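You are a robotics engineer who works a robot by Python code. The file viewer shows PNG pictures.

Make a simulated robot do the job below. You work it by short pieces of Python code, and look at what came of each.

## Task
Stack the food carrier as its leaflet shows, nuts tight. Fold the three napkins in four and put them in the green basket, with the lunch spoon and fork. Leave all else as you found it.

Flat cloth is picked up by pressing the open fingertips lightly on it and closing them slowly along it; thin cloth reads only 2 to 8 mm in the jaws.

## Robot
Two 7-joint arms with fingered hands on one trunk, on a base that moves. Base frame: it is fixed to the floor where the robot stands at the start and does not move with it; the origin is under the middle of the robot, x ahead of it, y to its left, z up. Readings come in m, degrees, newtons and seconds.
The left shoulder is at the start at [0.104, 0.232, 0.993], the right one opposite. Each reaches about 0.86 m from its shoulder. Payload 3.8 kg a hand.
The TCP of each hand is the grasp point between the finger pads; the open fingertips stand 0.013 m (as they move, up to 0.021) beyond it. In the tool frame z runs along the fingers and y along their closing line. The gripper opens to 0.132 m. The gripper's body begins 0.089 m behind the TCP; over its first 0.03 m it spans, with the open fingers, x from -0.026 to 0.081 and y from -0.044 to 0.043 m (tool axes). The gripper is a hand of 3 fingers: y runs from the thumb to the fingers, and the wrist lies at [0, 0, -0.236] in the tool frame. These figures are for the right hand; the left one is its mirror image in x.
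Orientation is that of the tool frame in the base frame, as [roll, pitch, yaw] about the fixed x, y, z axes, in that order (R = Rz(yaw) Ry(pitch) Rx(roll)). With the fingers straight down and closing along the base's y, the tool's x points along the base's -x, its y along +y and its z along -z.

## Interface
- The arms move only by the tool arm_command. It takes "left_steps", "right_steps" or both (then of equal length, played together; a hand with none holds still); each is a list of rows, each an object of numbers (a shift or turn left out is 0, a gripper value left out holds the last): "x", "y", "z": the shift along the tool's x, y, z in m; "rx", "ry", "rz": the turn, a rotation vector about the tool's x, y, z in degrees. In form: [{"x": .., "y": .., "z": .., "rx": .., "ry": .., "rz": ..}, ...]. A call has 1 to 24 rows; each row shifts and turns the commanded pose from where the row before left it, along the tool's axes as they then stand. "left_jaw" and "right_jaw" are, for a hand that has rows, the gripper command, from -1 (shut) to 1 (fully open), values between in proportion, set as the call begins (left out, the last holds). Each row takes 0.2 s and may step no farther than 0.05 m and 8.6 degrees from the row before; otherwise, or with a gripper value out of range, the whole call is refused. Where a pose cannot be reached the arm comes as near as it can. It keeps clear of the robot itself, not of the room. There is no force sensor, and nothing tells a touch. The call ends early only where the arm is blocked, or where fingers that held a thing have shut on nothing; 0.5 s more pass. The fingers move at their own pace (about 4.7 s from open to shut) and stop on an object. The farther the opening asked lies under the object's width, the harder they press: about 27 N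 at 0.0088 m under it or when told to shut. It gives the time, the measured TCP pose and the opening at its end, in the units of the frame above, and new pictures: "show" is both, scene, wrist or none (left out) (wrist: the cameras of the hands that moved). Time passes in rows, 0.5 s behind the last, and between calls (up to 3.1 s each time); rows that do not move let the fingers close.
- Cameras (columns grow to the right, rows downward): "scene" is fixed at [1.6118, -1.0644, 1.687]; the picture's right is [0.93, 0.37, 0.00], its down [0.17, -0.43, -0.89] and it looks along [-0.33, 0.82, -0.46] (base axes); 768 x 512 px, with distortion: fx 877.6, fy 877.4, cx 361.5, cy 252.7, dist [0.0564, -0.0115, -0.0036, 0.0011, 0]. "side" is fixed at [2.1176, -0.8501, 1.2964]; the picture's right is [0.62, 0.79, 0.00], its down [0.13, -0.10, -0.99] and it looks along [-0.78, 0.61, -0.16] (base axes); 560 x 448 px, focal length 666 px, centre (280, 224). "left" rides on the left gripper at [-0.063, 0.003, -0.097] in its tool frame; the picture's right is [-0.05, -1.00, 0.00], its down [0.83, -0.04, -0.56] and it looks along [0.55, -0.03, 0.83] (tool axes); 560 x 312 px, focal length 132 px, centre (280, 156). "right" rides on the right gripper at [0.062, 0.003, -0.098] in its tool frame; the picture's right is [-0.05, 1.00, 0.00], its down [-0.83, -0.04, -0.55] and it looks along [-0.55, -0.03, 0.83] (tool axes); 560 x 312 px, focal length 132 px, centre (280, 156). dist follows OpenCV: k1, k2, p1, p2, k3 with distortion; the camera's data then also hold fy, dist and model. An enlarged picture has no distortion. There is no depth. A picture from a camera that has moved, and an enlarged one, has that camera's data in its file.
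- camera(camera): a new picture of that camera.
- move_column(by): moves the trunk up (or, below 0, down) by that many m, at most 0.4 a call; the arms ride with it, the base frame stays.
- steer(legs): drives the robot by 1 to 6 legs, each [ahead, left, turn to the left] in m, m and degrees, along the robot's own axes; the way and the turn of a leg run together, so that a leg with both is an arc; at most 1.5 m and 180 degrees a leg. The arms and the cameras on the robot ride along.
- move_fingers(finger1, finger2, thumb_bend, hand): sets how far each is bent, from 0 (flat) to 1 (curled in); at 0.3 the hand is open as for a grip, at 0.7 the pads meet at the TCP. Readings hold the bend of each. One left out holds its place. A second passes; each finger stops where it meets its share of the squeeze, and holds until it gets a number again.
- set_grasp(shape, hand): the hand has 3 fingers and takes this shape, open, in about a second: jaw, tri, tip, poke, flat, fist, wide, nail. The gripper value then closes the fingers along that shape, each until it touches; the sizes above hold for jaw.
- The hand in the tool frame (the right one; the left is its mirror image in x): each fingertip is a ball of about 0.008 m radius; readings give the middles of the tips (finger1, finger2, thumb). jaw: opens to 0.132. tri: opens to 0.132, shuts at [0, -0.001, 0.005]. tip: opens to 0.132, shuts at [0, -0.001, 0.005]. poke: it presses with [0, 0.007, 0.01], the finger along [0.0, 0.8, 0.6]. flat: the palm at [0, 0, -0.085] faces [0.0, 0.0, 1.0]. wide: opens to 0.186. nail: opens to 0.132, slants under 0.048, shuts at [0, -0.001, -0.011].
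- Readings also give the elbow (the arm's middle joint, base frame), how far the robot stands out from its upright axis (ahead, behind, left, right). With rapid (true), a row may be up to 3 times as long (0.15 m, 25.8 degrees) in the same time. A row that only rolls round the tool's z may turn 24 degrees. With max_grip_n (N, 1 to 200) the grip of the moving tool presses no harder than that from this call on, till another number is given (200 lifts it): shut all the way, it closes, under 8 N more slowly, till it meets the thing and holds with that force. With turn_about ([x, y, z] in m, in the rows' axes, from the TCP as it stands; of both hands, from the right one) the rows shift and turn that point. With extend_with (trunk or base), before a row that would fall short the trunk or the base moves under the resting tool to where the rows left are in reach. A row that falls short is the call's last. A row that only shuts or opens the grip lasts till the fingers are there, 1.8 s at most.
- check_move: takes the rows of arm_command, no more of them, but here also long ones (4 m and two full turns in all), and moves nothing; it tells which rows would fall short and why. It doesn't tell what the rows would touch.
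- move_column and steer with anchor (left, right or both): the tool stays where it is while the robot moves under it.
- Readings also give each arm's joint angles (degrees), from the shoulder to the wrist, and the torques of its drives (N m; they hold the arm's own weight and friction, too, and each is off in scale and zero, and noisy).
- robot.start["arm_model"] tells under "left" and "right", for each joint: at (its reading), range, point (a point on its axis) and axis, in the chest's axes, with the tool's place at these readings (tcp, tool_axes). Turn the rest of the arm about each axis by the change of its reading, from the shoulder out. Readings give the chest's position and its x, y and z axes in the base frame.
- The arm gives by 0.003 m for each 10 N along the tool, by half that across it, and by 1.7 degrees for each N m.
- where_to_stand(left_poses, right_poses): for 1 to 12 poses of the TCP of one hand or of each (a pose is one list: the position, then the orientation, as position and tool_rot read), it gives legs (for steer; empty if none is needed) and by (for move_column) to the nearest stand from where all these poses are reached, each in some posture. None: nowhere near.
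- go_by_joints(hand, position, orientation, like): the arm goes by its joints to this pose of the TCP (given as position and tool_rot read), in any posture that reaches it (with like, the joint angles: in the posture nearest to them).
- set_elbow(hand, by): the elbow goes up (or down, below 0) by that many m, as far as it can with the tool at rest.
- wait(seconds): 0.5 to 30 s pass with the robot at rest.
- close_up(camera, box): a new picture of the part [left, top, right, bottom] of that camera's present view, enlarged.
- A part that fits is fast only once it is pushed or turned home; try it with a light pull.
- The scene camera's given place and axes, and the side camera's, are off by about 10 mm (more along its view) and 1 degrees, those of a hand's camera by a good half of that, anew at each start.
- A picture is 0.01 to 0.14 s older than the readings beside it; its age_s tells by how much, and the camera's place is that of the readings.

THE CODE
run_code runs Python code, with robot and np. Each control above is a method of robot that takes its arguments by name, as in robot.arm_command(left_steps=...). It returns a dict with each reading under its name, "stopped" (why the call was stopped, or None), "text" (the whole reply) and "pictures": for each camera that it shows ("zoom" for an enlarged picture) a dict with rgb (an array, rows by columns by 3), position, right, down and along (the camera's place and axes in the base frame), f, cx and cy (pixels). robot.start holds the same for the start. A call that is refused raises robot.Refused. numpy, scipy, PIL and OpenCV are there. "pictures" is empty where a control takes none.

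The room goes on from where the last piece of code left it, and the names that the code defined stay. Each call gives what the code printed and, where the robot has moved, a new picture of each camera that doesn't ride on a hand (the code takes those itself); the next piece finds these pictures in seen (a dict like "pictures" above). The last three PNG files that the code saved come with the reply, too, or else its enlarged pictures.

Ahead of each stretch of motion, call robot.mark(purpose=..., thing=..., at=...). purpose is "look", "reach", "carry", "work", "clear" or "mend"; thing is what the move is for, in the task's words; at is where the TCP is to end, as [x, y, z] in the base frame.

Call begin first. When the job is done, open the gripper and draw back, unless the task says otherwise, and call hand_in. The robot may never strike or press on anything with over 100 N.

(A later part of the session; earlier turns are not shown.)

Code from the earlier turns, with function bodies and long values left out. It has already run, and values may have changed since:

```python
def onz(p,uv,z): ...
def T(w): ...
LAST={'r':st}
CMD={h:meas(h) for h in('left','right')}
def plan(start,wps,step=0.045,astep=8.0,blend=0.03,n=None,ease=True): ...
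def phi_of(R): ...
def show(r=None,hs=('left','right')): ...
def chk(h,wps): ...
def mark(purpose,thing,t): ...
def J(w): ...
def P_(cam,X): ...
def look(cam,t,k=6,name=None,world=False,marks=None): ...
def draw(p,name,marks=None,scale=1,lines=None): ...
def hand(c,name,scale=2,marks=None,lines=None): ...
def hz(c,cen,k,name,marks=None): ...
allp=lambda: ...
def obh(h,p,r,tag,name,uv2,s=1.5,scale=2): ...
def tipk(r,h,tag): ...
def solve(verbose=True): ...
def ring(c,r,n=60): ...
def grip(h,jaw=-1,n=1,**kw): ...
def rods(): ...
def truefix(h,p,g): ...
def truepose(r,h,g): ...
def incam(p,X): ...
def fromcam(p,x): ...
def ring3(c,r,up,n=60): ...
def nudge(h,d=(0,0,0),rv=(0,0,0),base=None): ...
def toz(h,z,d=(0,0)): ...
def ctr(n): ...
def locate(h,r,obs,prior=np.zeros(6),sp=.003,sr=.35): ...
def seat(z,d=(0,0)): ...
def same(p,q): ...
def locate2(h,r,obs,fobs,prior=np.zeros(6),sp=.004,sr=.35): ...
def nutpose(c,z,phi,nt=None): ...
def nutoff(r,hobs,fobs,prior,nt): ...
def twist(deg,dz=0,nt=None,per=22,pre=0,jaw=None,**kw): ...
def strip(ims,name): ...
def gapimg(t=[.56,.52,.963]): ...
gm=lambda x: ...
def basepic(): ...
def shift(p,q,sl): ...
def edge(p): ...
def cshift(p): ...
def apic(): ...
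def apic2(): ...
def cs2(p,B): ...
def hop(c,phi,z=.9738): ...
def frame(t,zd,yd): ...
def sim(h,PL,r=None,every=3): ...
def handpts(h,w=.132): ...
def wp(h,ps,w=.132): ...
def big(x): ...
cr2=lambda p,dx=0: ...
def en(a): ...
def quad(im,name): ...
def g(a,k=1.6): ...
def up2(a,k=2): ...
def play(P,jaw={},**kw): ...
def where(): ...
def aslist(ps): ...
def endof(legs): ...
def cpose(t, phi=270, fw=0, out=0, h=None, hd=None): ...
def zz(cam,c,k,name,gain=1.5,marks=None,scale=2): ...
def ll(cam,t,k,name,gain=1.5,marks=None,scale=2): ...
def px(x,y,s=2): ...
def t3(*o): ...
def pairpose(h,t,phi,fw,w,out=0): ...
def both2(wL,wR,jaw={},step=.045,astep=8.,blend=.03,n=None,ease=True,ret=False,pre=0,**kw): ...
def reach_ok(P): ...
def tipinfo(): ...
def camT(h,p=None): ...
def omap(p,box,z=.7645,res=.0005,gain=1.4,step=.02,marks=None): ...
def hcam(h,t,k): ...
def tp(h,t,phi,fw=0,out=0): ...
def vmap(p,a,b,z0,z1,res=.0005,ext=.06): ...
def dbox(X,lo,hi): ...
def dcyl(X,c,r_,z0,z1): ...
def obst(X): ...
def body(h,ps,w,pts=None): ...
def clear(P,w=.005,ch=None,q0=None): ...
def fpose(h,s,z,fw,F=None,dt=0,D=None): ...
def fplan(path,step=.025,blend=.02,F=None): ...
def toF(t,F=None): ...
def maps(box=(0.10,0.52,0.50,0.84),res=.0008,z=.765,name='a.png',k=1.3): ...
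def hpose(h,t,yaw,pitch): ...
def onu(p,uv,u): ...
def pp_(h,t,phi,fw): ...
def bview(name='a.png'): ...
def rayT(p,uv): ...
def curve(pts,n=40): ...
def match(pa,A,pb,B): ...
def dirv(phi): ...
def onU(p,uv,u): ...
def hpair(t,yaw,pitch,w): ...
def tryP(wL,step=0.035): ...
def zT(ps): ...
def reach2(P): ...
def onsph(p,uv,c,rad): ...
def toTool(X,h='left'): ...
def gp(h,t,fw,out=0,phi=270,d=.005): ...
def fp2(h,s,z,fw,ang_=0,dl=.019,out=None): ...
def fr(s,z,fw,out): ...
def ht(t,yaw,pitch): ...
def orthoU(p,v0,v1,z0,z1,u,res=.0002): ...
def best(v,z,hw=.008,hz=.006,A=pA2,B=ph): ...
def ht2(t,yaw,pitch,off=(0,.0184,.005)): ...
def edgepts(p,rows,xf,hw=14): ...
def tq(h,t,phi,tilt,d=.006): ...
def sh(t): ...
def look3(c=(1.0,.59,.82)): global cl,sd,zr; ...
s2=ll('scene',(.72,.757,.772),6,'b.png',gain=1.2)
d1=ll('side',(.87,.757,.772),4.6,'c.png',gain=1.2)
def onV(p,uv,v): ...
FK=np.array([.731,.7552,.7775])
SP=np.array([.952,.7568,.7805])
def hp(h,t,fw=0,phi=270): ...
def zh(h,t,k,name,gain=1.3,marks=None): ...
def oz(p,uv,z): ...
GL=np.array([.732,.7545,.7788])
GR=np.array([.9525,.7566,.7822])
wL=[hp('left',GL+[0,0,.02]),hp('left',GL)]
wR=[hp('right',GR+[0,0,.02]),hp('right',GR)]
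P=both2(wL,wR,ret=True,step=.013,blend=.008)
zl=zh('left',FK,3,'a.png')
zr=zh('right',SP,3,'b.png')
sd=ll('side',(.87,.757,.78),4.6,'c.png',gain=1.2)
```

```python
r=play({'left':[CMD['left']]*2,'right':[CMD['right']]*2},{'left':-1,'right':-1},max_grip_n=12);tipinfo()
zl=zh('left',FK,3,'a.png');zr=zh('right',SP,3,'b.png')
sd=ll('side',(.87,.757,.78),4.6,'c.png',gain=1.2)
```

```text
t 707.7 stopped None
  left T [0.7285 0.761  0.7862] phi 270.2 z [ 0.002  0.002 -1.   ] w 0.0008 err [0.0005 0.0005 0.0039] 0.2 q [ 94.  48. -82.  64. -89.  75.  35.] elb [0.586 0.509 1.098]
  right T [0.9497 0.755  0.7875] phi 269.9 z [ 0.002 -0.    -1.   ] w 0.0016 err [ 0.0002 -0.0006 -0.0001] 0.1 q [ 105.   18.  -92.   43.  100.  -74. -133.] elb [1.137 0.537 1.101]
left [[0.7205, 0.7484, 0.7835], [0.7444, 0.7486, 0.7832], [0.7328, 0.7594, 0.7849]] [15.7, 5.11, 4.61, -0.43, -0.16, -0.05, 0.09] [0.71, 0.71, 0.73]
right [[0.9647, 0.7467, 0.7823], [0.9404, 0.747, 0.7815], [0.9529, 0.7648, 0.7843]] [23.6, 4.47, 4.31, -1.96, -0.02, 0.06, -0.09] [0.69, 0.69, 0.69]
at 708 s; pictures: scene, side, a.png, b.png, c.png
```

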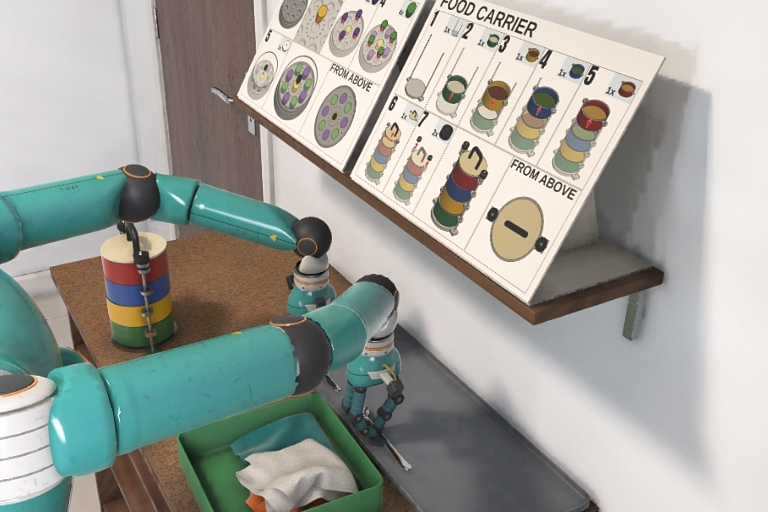

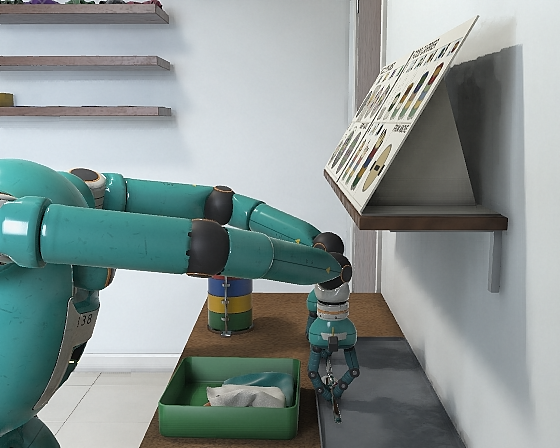

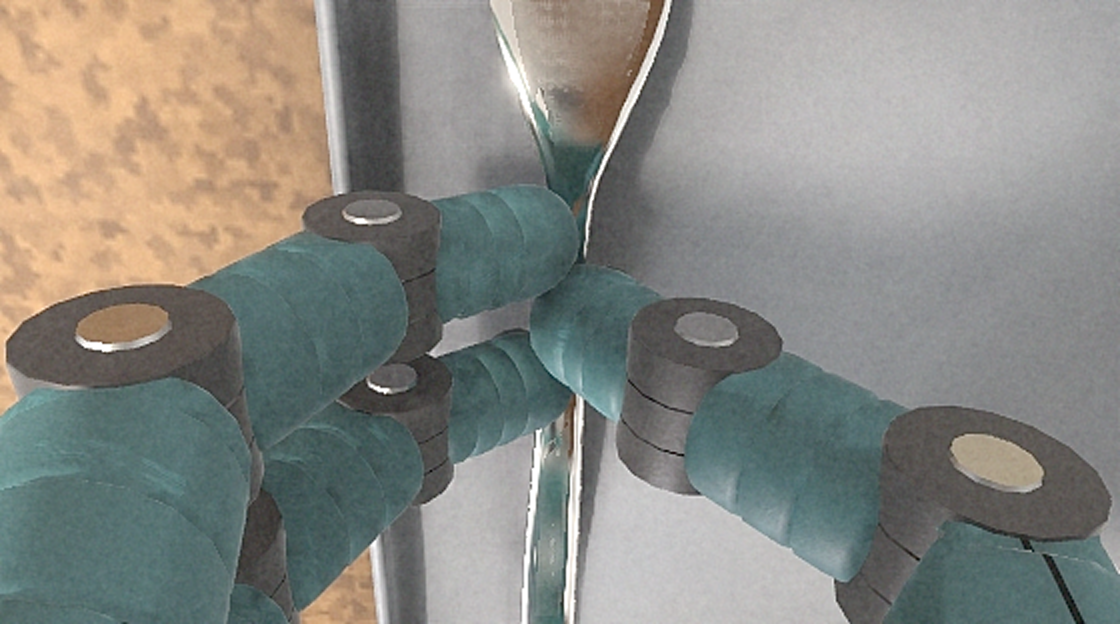

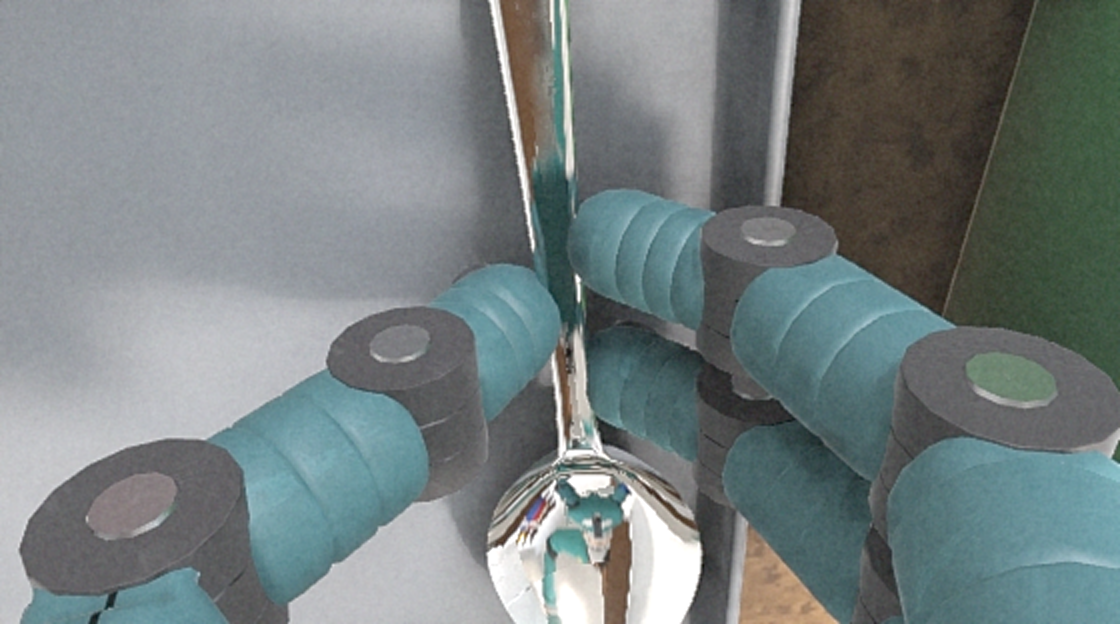

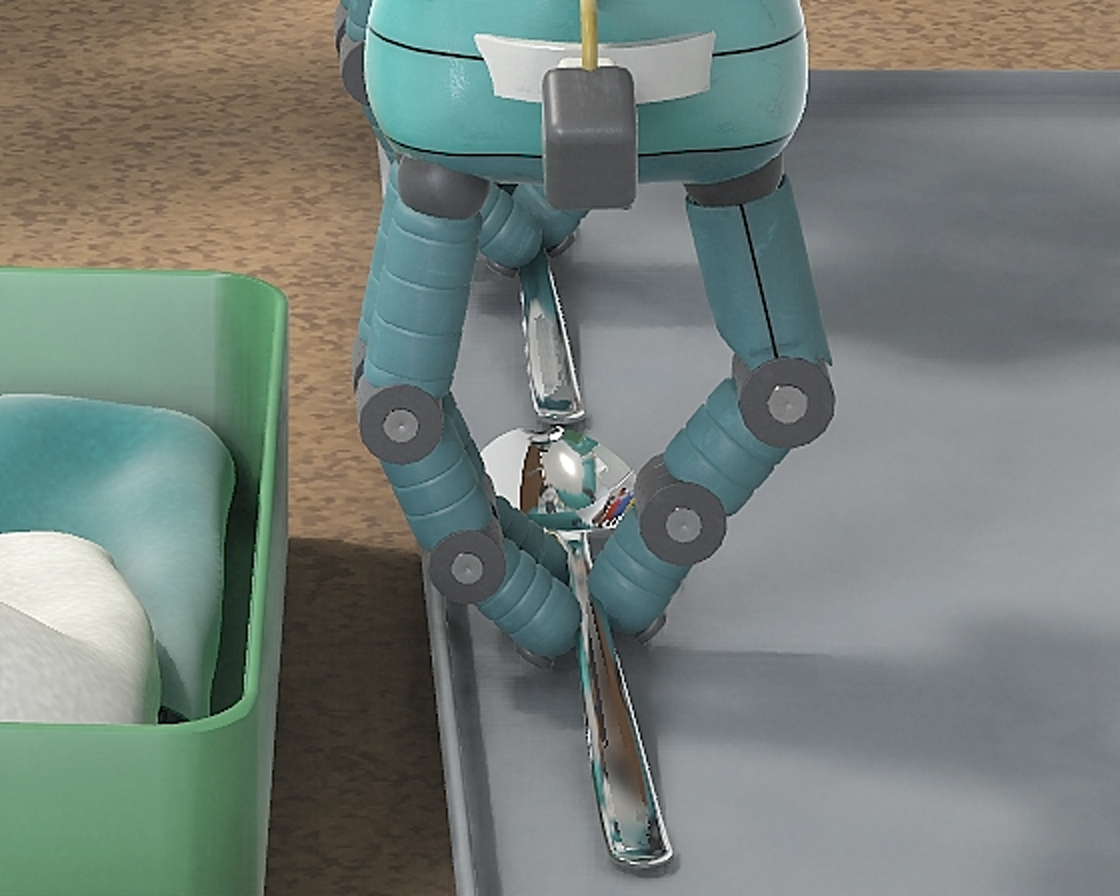

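```python
print(oz(zl,(572,180),.778),oz(zl,(557,450),.775),oz(zl,(549,600),.771),oz(zl,(580,0),.771))
print('side end',onU(sd,px(558,419),.829).round(4),onU(sd,px(541,290),.76).round(4))
print('tips',oz(zl,(524,237),.7835),oz(zl,(582,316),.7849))
print(oz(zl,(335,150),.778),oz(zl,(402,150),.767))
```

```text
[0.7098 0.7555 0.778 ] [0.7602 0.7564 0.775 ] [0.8042 0.7572 0.771 ] [0.6879 0.7553 0.771 ]
side end [0.829  0.7589 0.7707] [0.76   0.7588 0.7761]
tips [0.7163 0.7492 0.7835] [0.7274 0.7581 0.7849]
[0.7073 0.7229 0.778 ] [0.7104 0.7302 0.767 ]
at 708 s; pictures: none, as the robot has not moved
```

```python
GL=np.array([.7255,.7555,.7758])
mark('mend','fork',GL+[0,0,.005])
P={'left':[hp('left',(.7315,.7548,.7835),0),hp('left',(.729,.7553,.7835),-2),hp('left',(.7265,.7555,.783),-3),hp('left',GL+[0,0,.003],-4),hp('left',GL,-4)]}
print(reach2(P));clear(P,.016)
r=play(P,{'left':J(.016)});tipinfo()
zl=zh('left',FK,3,'a.png')
sd=ll('side',(.75,.757,.78),6,'c.png',gain=1.2)
```

```text
True
left {'carrier': (0.057, 4, 31)} ik 0.0 q [94, 45, -81, 55, -89, 75, 29] [94, 48, -81, 64, -86, 79, 35]
t 709.2 stopped None
  left T [0.7214 0.7626 0.7813] phi 269.9 z [-0.    -0.07  -0.998] w 0.0149 err [-0.0001  0.0008  0.002 ] 0.1 q [ 94.  45. -81.  55. -86.  79.  29.] elb [0.603 0.515 1.091]
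left [[0.7134, 0.7404, 0.7789], [0.737, 0.7404, 0.7793], [0.7254, 0.7711, 0.7789]] [17.76, 5.21, 4.81, 0.13, 0.1, 0.04, 0.16] [0.65, 0.65, 0.66]
right [[0.9646, 0.747, 0.7826], [0.9403, 0.7473, 0.7818], [0.9528, 0.7651, 0.7846]] [23.29, 4.1, 4.34, -1.91, 0.05, 0.11, -0.09] [0.69, 0.69, 0.69]
at 709 s; pictures: scene, side, a.png, c.png
```

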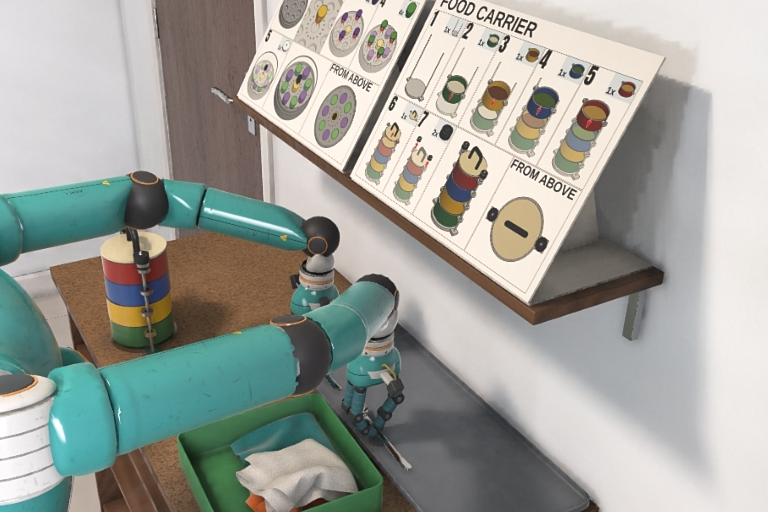

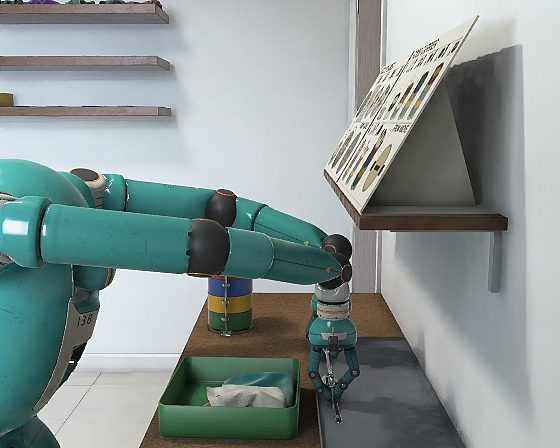

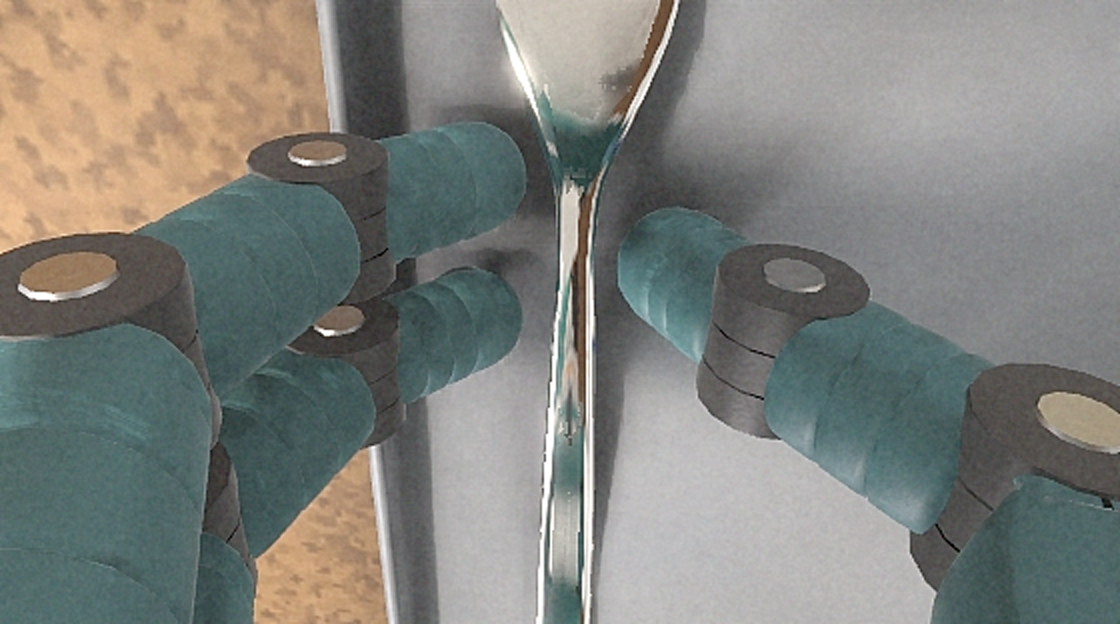

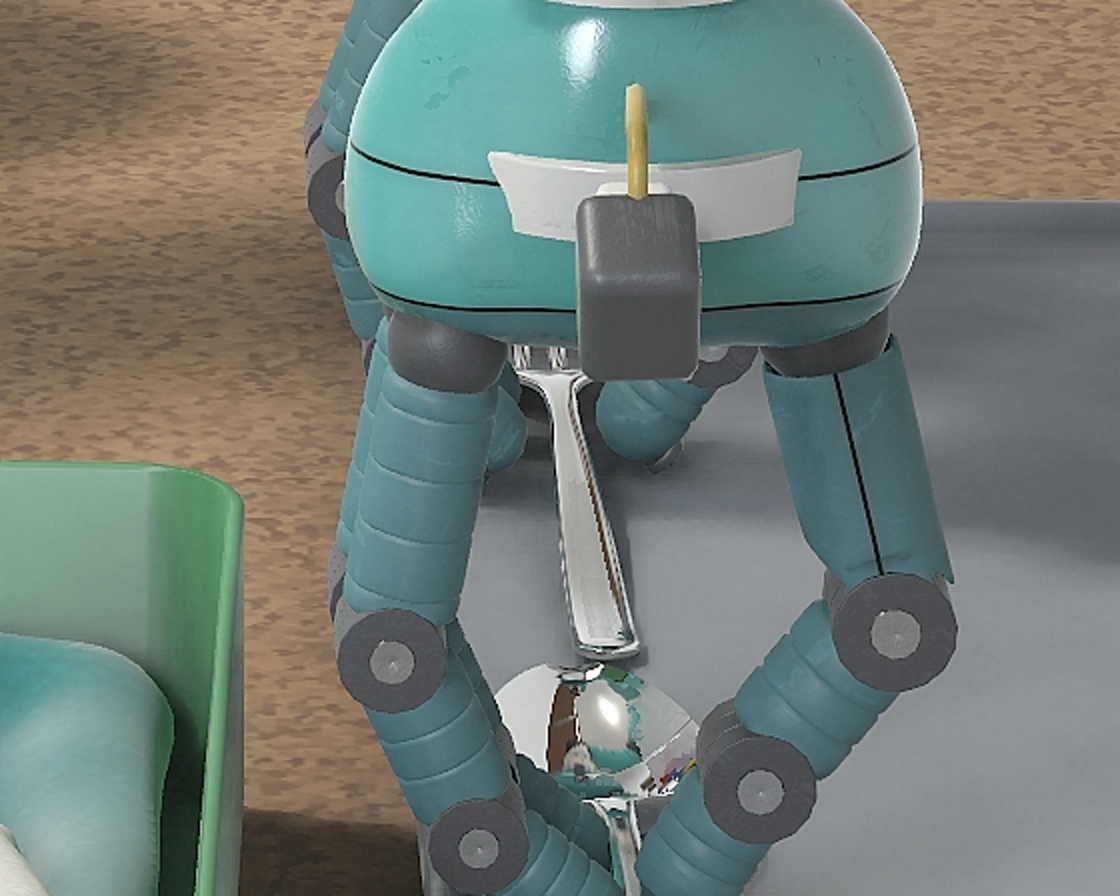

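```python
r=play({'left':[CMD['left']]*2},{'left':-1},max_grip_n=5);tipinfo()
zl=zh('left',FK,3,'a.png')
sd=ll('side',(.75,.757,.78),6,'c.png',gain=1.2)
```

```text
t 710.4 stopped None
  left T [0.7214 0.7634 0.7816] phi 269.9 z [-0.    -0.068 -0.998] w 0.003 err [-0.0001  0.0015  0.0023] 0.1 q [ 94.  45. -81.  55. -86.  79.  29.] elb [0.603 0.515 1.092]
left [[0.7135, 0.7487, 0.7775], [0.7374, 0.7479, 0.7783], [0.7262, 0.7678, 0.7783]] [16.61, 4.52, 4.62, -0.38, 0.21, 0.49, 0.09] [0.69, 0.69, 0.69]
right [[0.9645, 0.747, 0.7824], [0.9402, 0.7472, 0.7816], [0.9527, 0.7651, 0.7844]] [23.96, 4.9, 4.29, -1.59, 0.04, 0.07, -0.03] [0.69, 0.7, 0.69]
at 710 s; pictures: scene, side, a.png, c.png
```

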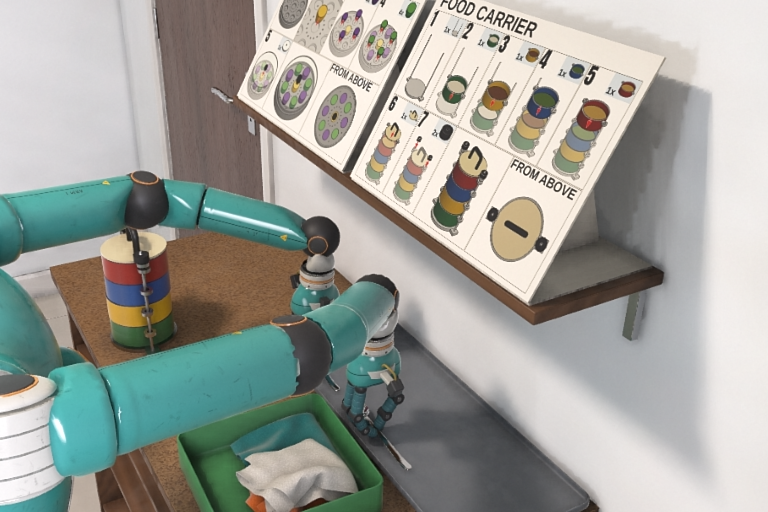

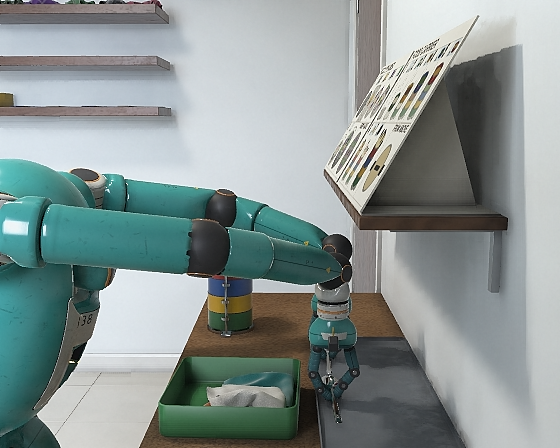

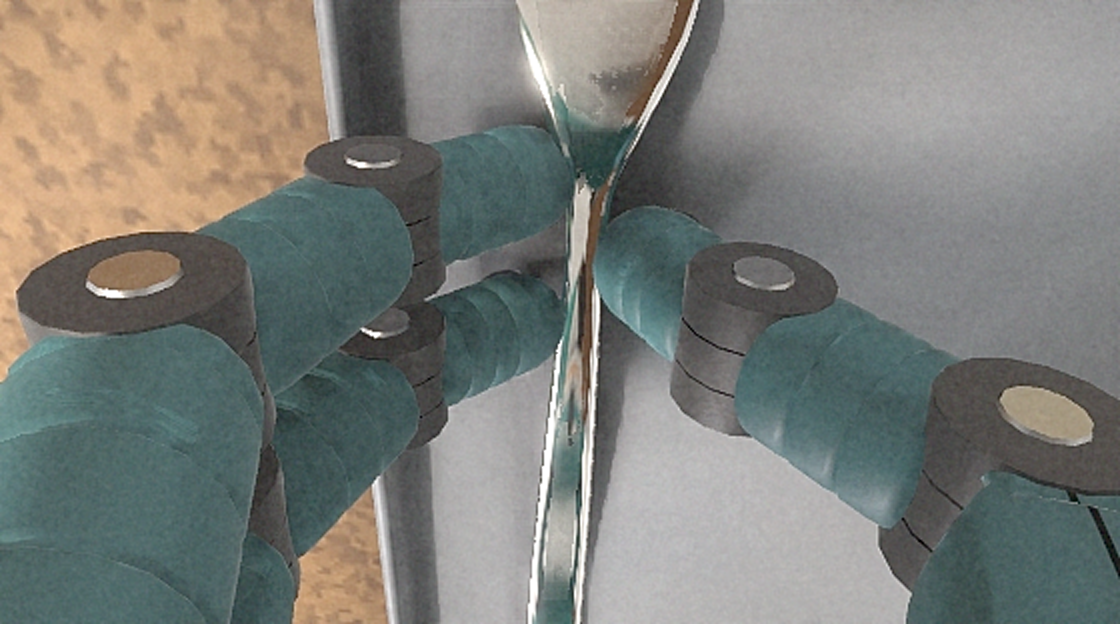

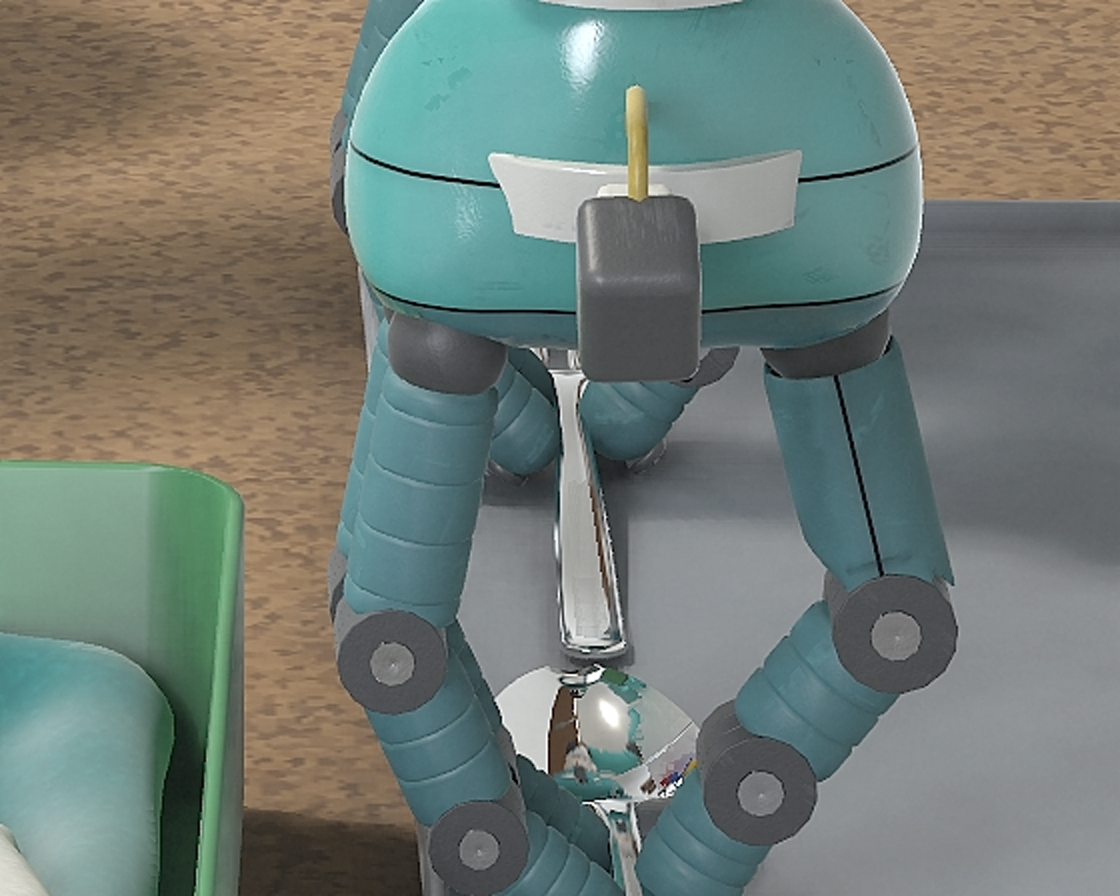

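```python
mark('carry','fork and spoon',GL+[0,0,.045])
zs=[.005,.012,.020,.030,.040]
P={'left':[hp('left',GL+[0,.001,z],-4+3*i/4) for i,z in enumerate(zs)],'right':[hp('right',GR+[0,0,z]) for z in zs]}
print(reach2(P));clear(P,.005)
r=play(P);tipinfo()
zl=zh('left',GL+[0,0,.04],2,'a.png');zr=zh('right',GR+[0,0,.04],2,'b.png')
sd=ll('side',(.87,.757,.81),4,'c.png',gain=1.2)
```

```text
True
left {'carrier': (0.059, 0, 31), 'shelf': (0.054, 4, 25)} ik 0.0001 q [94, 45, -81, 56, -87, 79, 30] [96, 50, -81, 64, -86, 79, 34]
right {'shelf': (0.048, 4, 25), 'basket': (0.018, 0, 10)} ik 0.0001 q [106, 18, -92, 43, 100, -77, -133] [109, 21, -91, 47, 101, -74, -132]
hands 0.151
t 712.6 stopped None
  left T [0.7209 0.7626 0.82  ] phi 269.9 z [ 0.002 -0.014 -1.   ] w 0.003 err [-0.0006 -0.      0.0007] 0.2 q [ 96.  50. -80.  64. -87.  79.  34.] elb [0.581 0.509 1.115]
  right T [0.9494 0.7554 0.8266] phi 270.0 z [ 0.002 -0.    -1.   ] w 0.0019 err [-0.0001 -0.0002 -0.001 ] 0.1 q [ 108.   21.  -90.   47.  100.  -77. -132.] elb [1.148 0.54  1.124]
left [[0.713, 0.7482, 0.8154], [0.7367, 0.7467, 0.8171], [0.7257, 0.7673, 0.8173]] [18.76, 5.59, 6.68, -0.4, 0.08, 0.12, 0.12] [0.69, 0.69, 0.69]
right [[0.9644, 0.7471, 0.8214], [0.9402, 0.7517, 0.8234], [0.9525, 0.764, 0.8236]] [23.8, 4.6, 4.87, -1.5, -0.01, 0.06, -0.06] [0.7, 0.72, 0.7]
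at 713 s; pictures: scene, side, a.png, b.png, c.png
```

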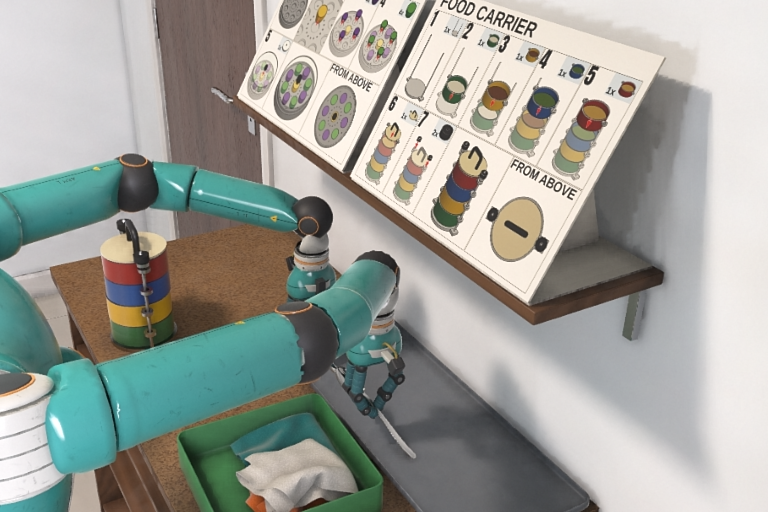

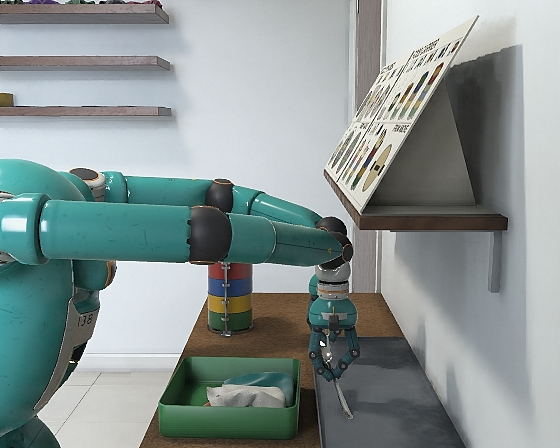

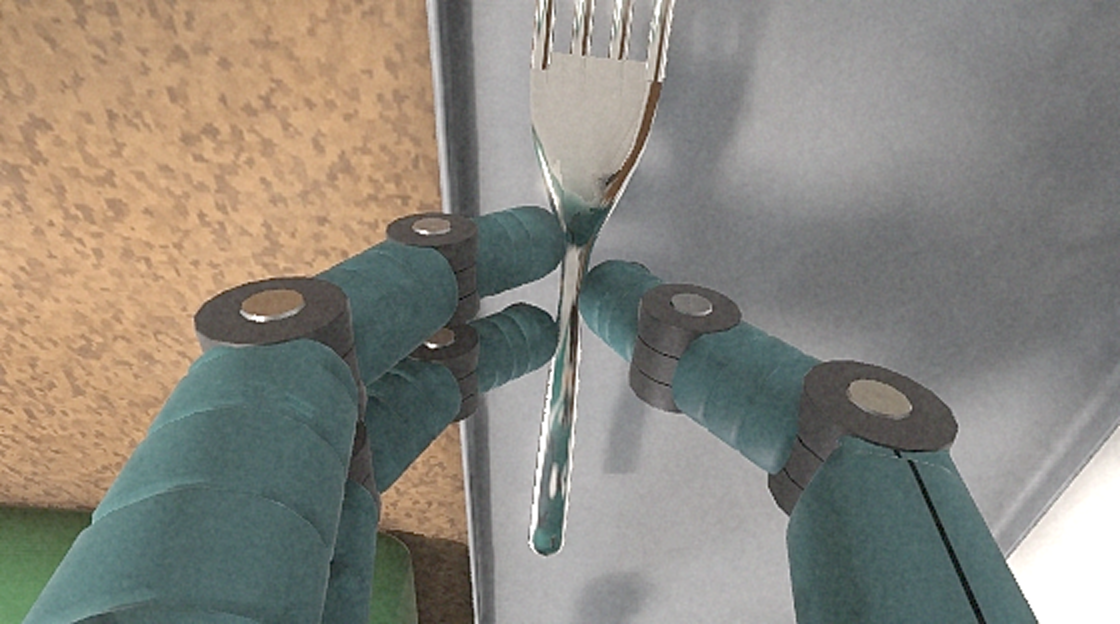

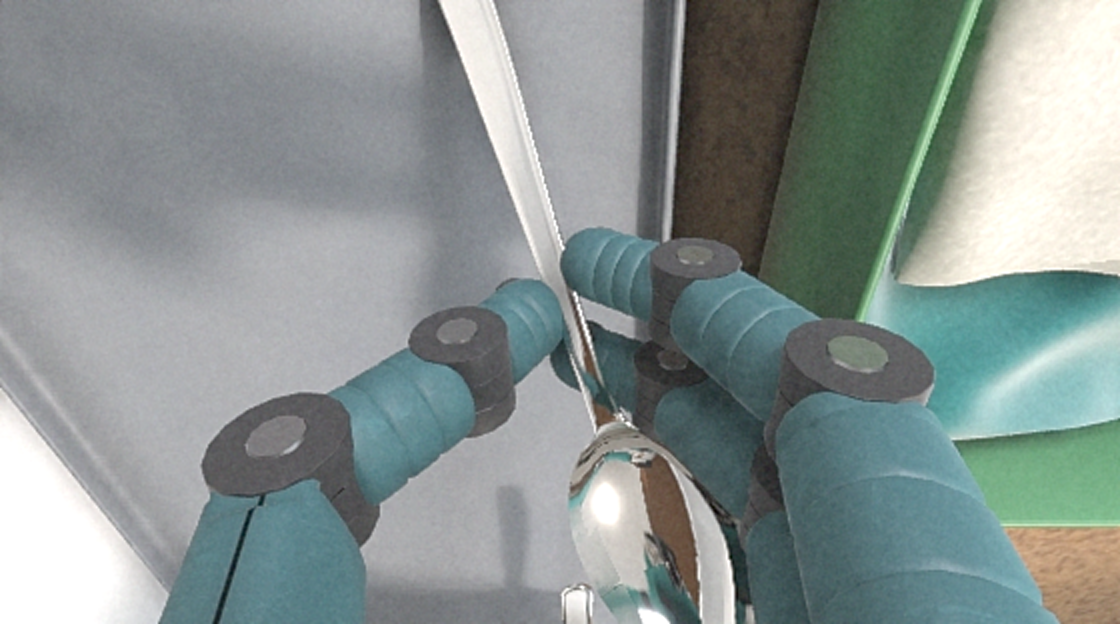

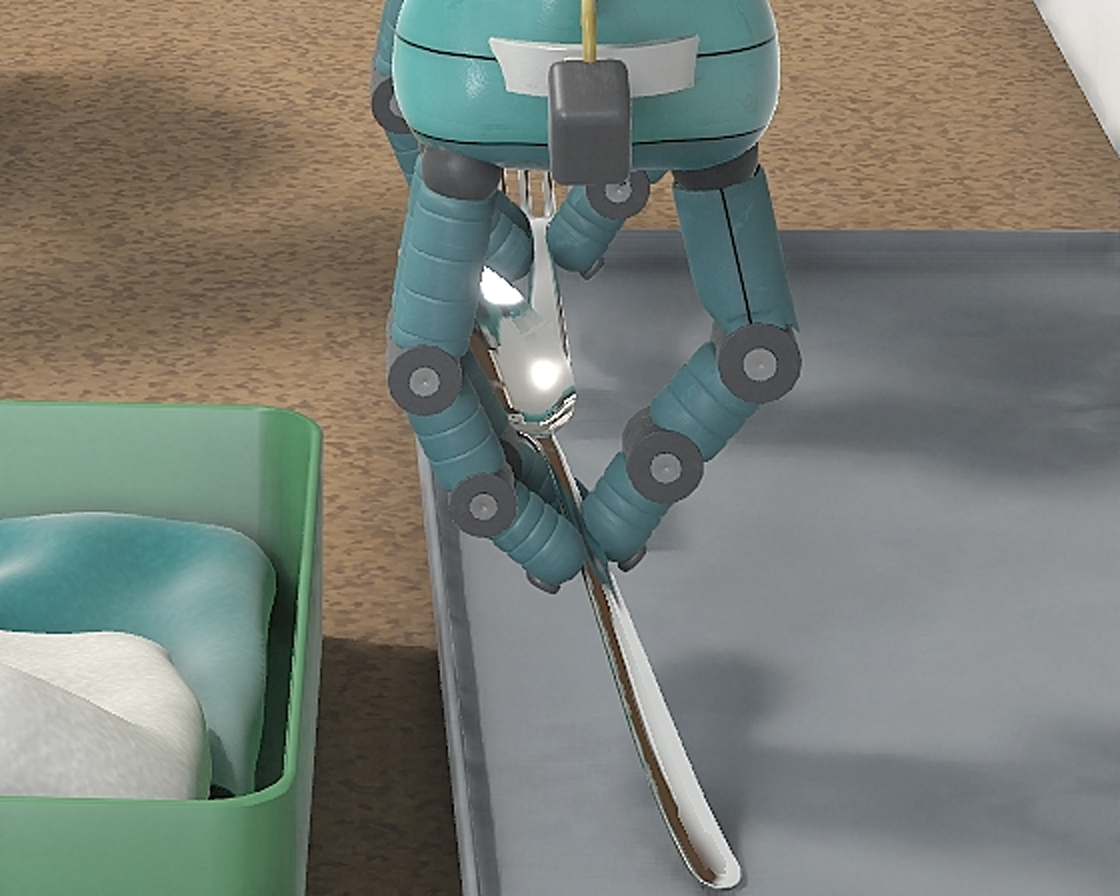

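```python
sc=ll('scene',(.97,.757,.815),6,'a.png',gain=1.2)
zr=zh('right',GR+[0,0,.04],1.3,'b.png')
sd=ll('side',(.97,.757,.815),4,'c.png',gain=1.2)
```

```text
at 713 s; pictures: a.png, b.png, c.png
```

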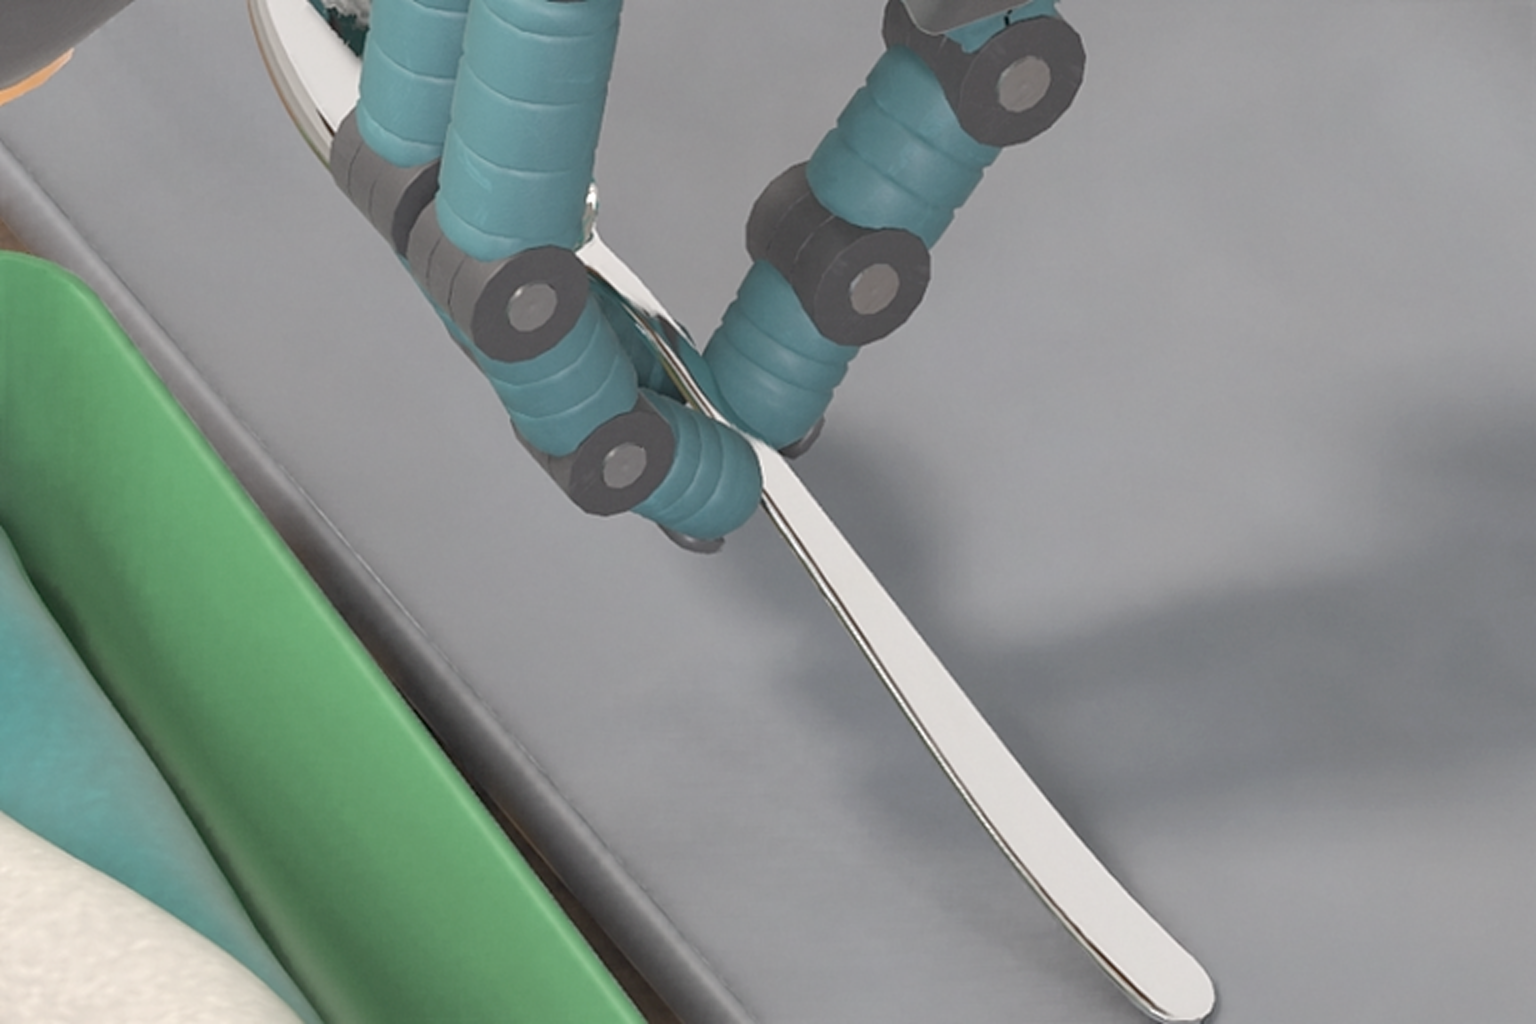

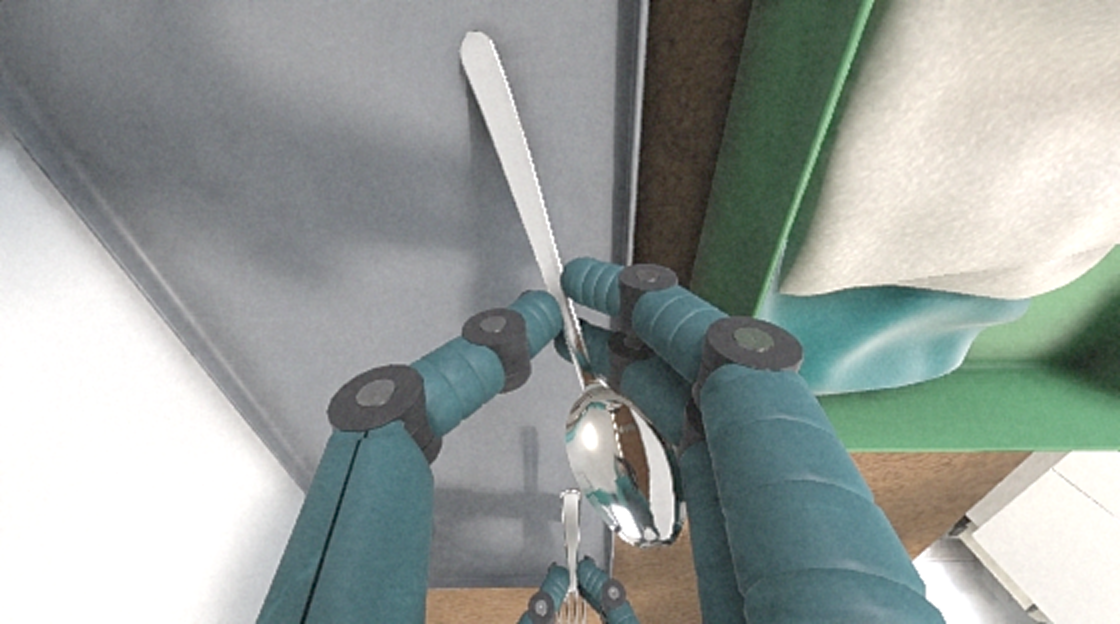

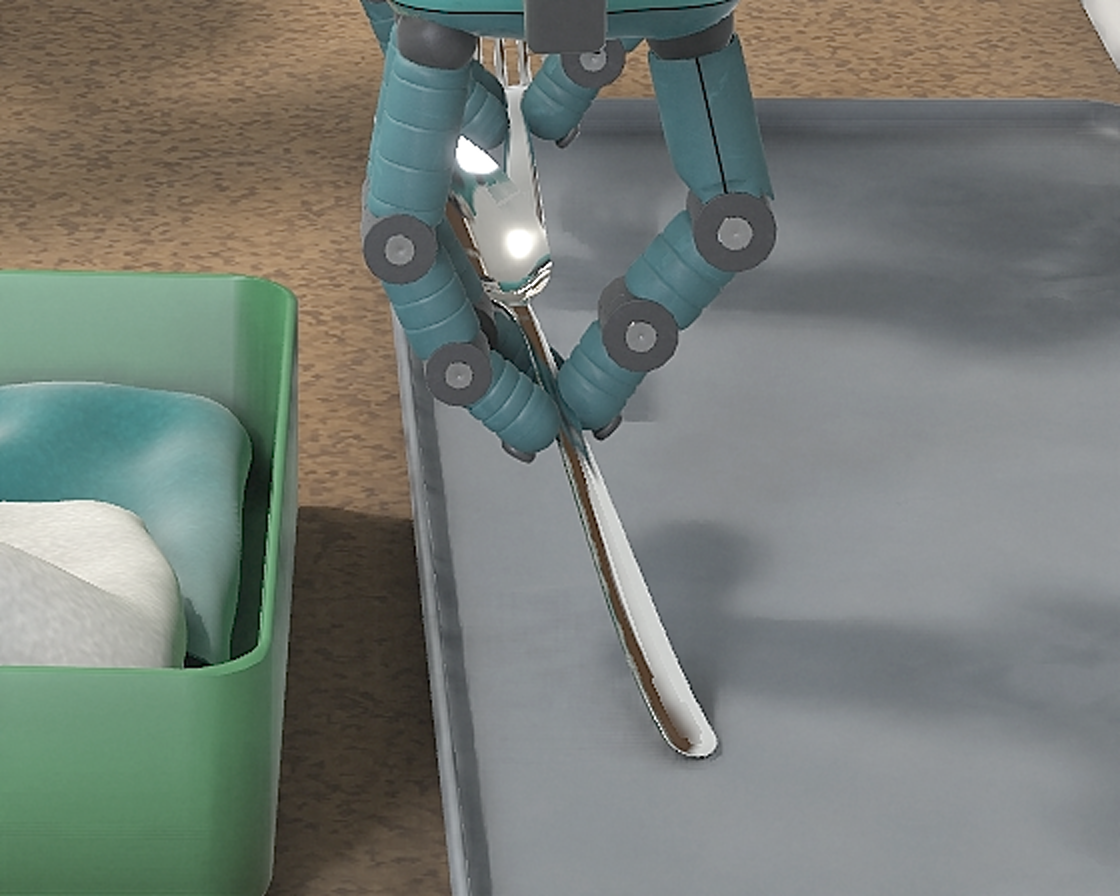

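```python
print('end',end=' ');E_=t3((sc,px(1197,1019)),(sd,px(700,756)),(zr,px(476,33)))
print('neck',end=' ');N_=t3((sc,px(590,245)),(sd,px(518,303)),(zr,px(595,388)))
d=E_-N_;print(np.linalg.norm(d),np.degrees(np.arctan2(d[2],np.hypot(d[0],d[1]))),np.degrees(np.arctan2(d[1],d[0])))
print('R thumb',end=' ');t3((sd,px(591,398)),(sc,px(760,392)))
print('R f1',end=' ');t3((sd,px(527,421)),(sc,px(708,484)))
for u in(.94,.951,.963): print(N_+d*(u-N_[0])/d[0])
r=LAST['r'];print(r['right_fingertips'],r['right_bend'])
zl2=zh('left',(.93,.757,.83),6,'a.png')
```

```text
end [1.0359 0.7836 0.7683] [0.0007, 0.0013, 0.002]
neck [0.9353 0.7478 0.8395] [0.0011, 0.0014, 0.0023]
0.1283093531521821 -33.68707243130184 19.580200236165943
R thumb [0.9536 0.7651 0.8211] [0.0002, 0.0002]
R f1 [0.9674 0.7491 0.8209] [0.0001, 0.0001]
[0.94   0.7495 0.8361]
[0.951  0.7534 0.8283]
[0.963  0.7577 0.8198]
[[0.012, 0.0093, 0.0048], [-0.0122, 0.0047, 0.0028], [0.0001, -0.0076, 0.0026]] [0.7, 0.72, 0.7]
at 713 s; pictures: a.png
```

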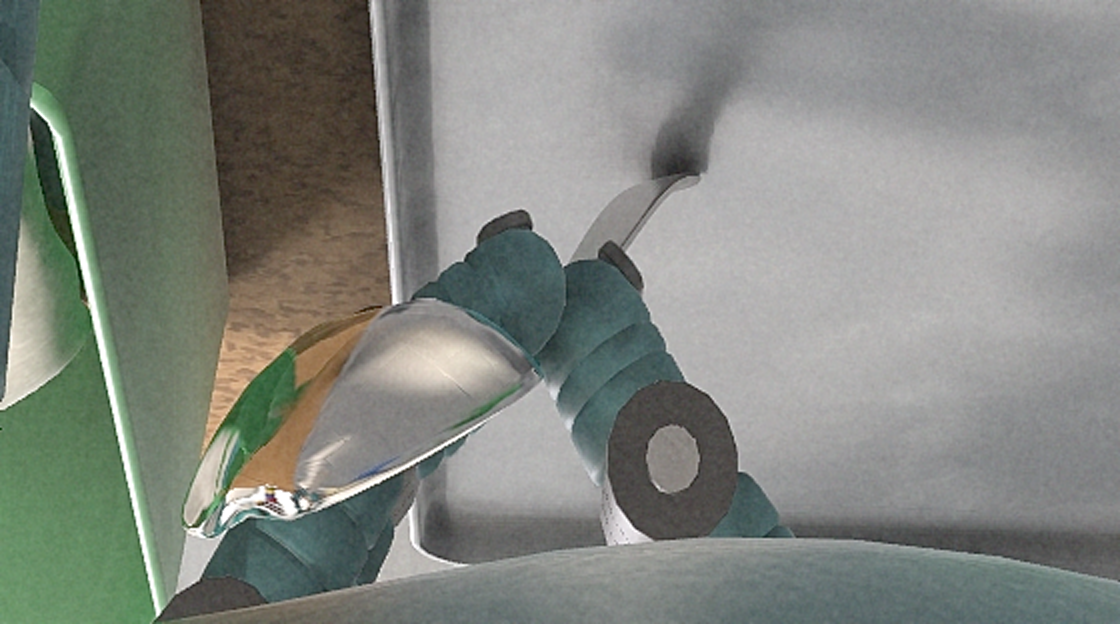

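```python
print('fork in hand',oz(zl,(605,30),.813),oz(zl,(573,280),.8165),oz(zl,(546,553),.808))
FB=np.array([.9915,.492,.7785])
wL=[hp('left',(.733,.725,.852),0),hp('left',(.79,.61,.885),-6),hp('left',(.92,.515,.885),-14),hp('left',FB+[0,.002,.068],-18)]
PL=plan(CMD['left'],wL,.034,6,.04)
zs=[.034,.026,.018,.011,.005,.002]
PR=[hp('right',GR+[0,.001*(i+1)/3,z]) for i,z in enumerate(zs)]
P={'left':PL,'right':PR+[PR[-1]]*(len(PL)-len(PR))}
print(len(PL),reach2(P));clear(P,.005)
for fw in(-12,-18,-24):
    for v in(.488,.494,.50): print(fw,v,end=' ');clear({'left':[hp('left',(.9915,v,.781),fw)]},.012)
```

```text
fork in hand [0.67   0.7606 0.813 ] [0.7168 0.7579 0.8165] [0.827  0.7551 0.808 ]
14 True
left {'shelf': (0.043, 1, 24), 'basket': (0.029, 13, 0)} ik 0.0 q [97, 31, -81, 69, -87, 80, 37] [104, 61, -78, 108, -76, 86, 86]
right {'shelf': (0.054, 0, 25), 'basket': (0.019, 13, 10)} ik 0.0001 q [105, 18, -91, 42, 99, -77, -134] [108, 20, -90, 46, 100, -75, -132]
hands 0.006
-12 0.488 left {'basket': (-0.007, 0, 3)} ik 0.0001 q [97, 29, -84, 101, -90, 79, 91] [97, 29, -84, 101, -90, 79, 91]
-12 0.494 left {'basket': (-0.001, 0, 3)} ik 0.0001 q [97, 29, -84, 99, -89, 79, 90] [97, 29, -84, 99, -89, 79, 90]
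-12 0.5 left {'basket': (0.005, 0, 3)} ik 0.0001 q [97, 28, -84, 98, -89, 79, 89] [97, 28, -84, 98, -89, 79, 89]
-18 0.488 left {'basket': (-0.001, 0, 3)} ik 0.0 q [96, 28, -83, 95, -84, 80, 85] [96, 28, -83, 95, -84, 80, 85]
-18 0.494 left {'basket': (0.004, 0, 3)} ik 0.0 q [96, 28, -83, 94, -83, 81, 84] [96, 28, -83, 94, -83, 81, 84]
-18 0.5 left {'basket': (0.01, 0, 3)} ik 0.0 q [96, 28, -83, 93, -83, 81, 83] [96, 28, -83, 93, -83, 81, 83]
-24 0.488 left {'basket': (0.002, 0, 8)} ik 0.0 q [95, 27, -82, 89, -78, 83, 80] [95, 27, -82, 89, -78, 83, 80]
-24 0.494 left {'basket': (0.008, 0, 8)} ik 0.0 q [95, 26, -82, 88, -78, 83, 78] [95, 26, -82, 88, -78, 83, 78]
-24 0.5 left {'basket': (0.014, 0, 8)} ik 0.0 q [95, 26, -82, 86, -78, 84, 77] [95, 26, -82, 86, -78, 84, 77]
at 713 s; pictures: scene, side
```

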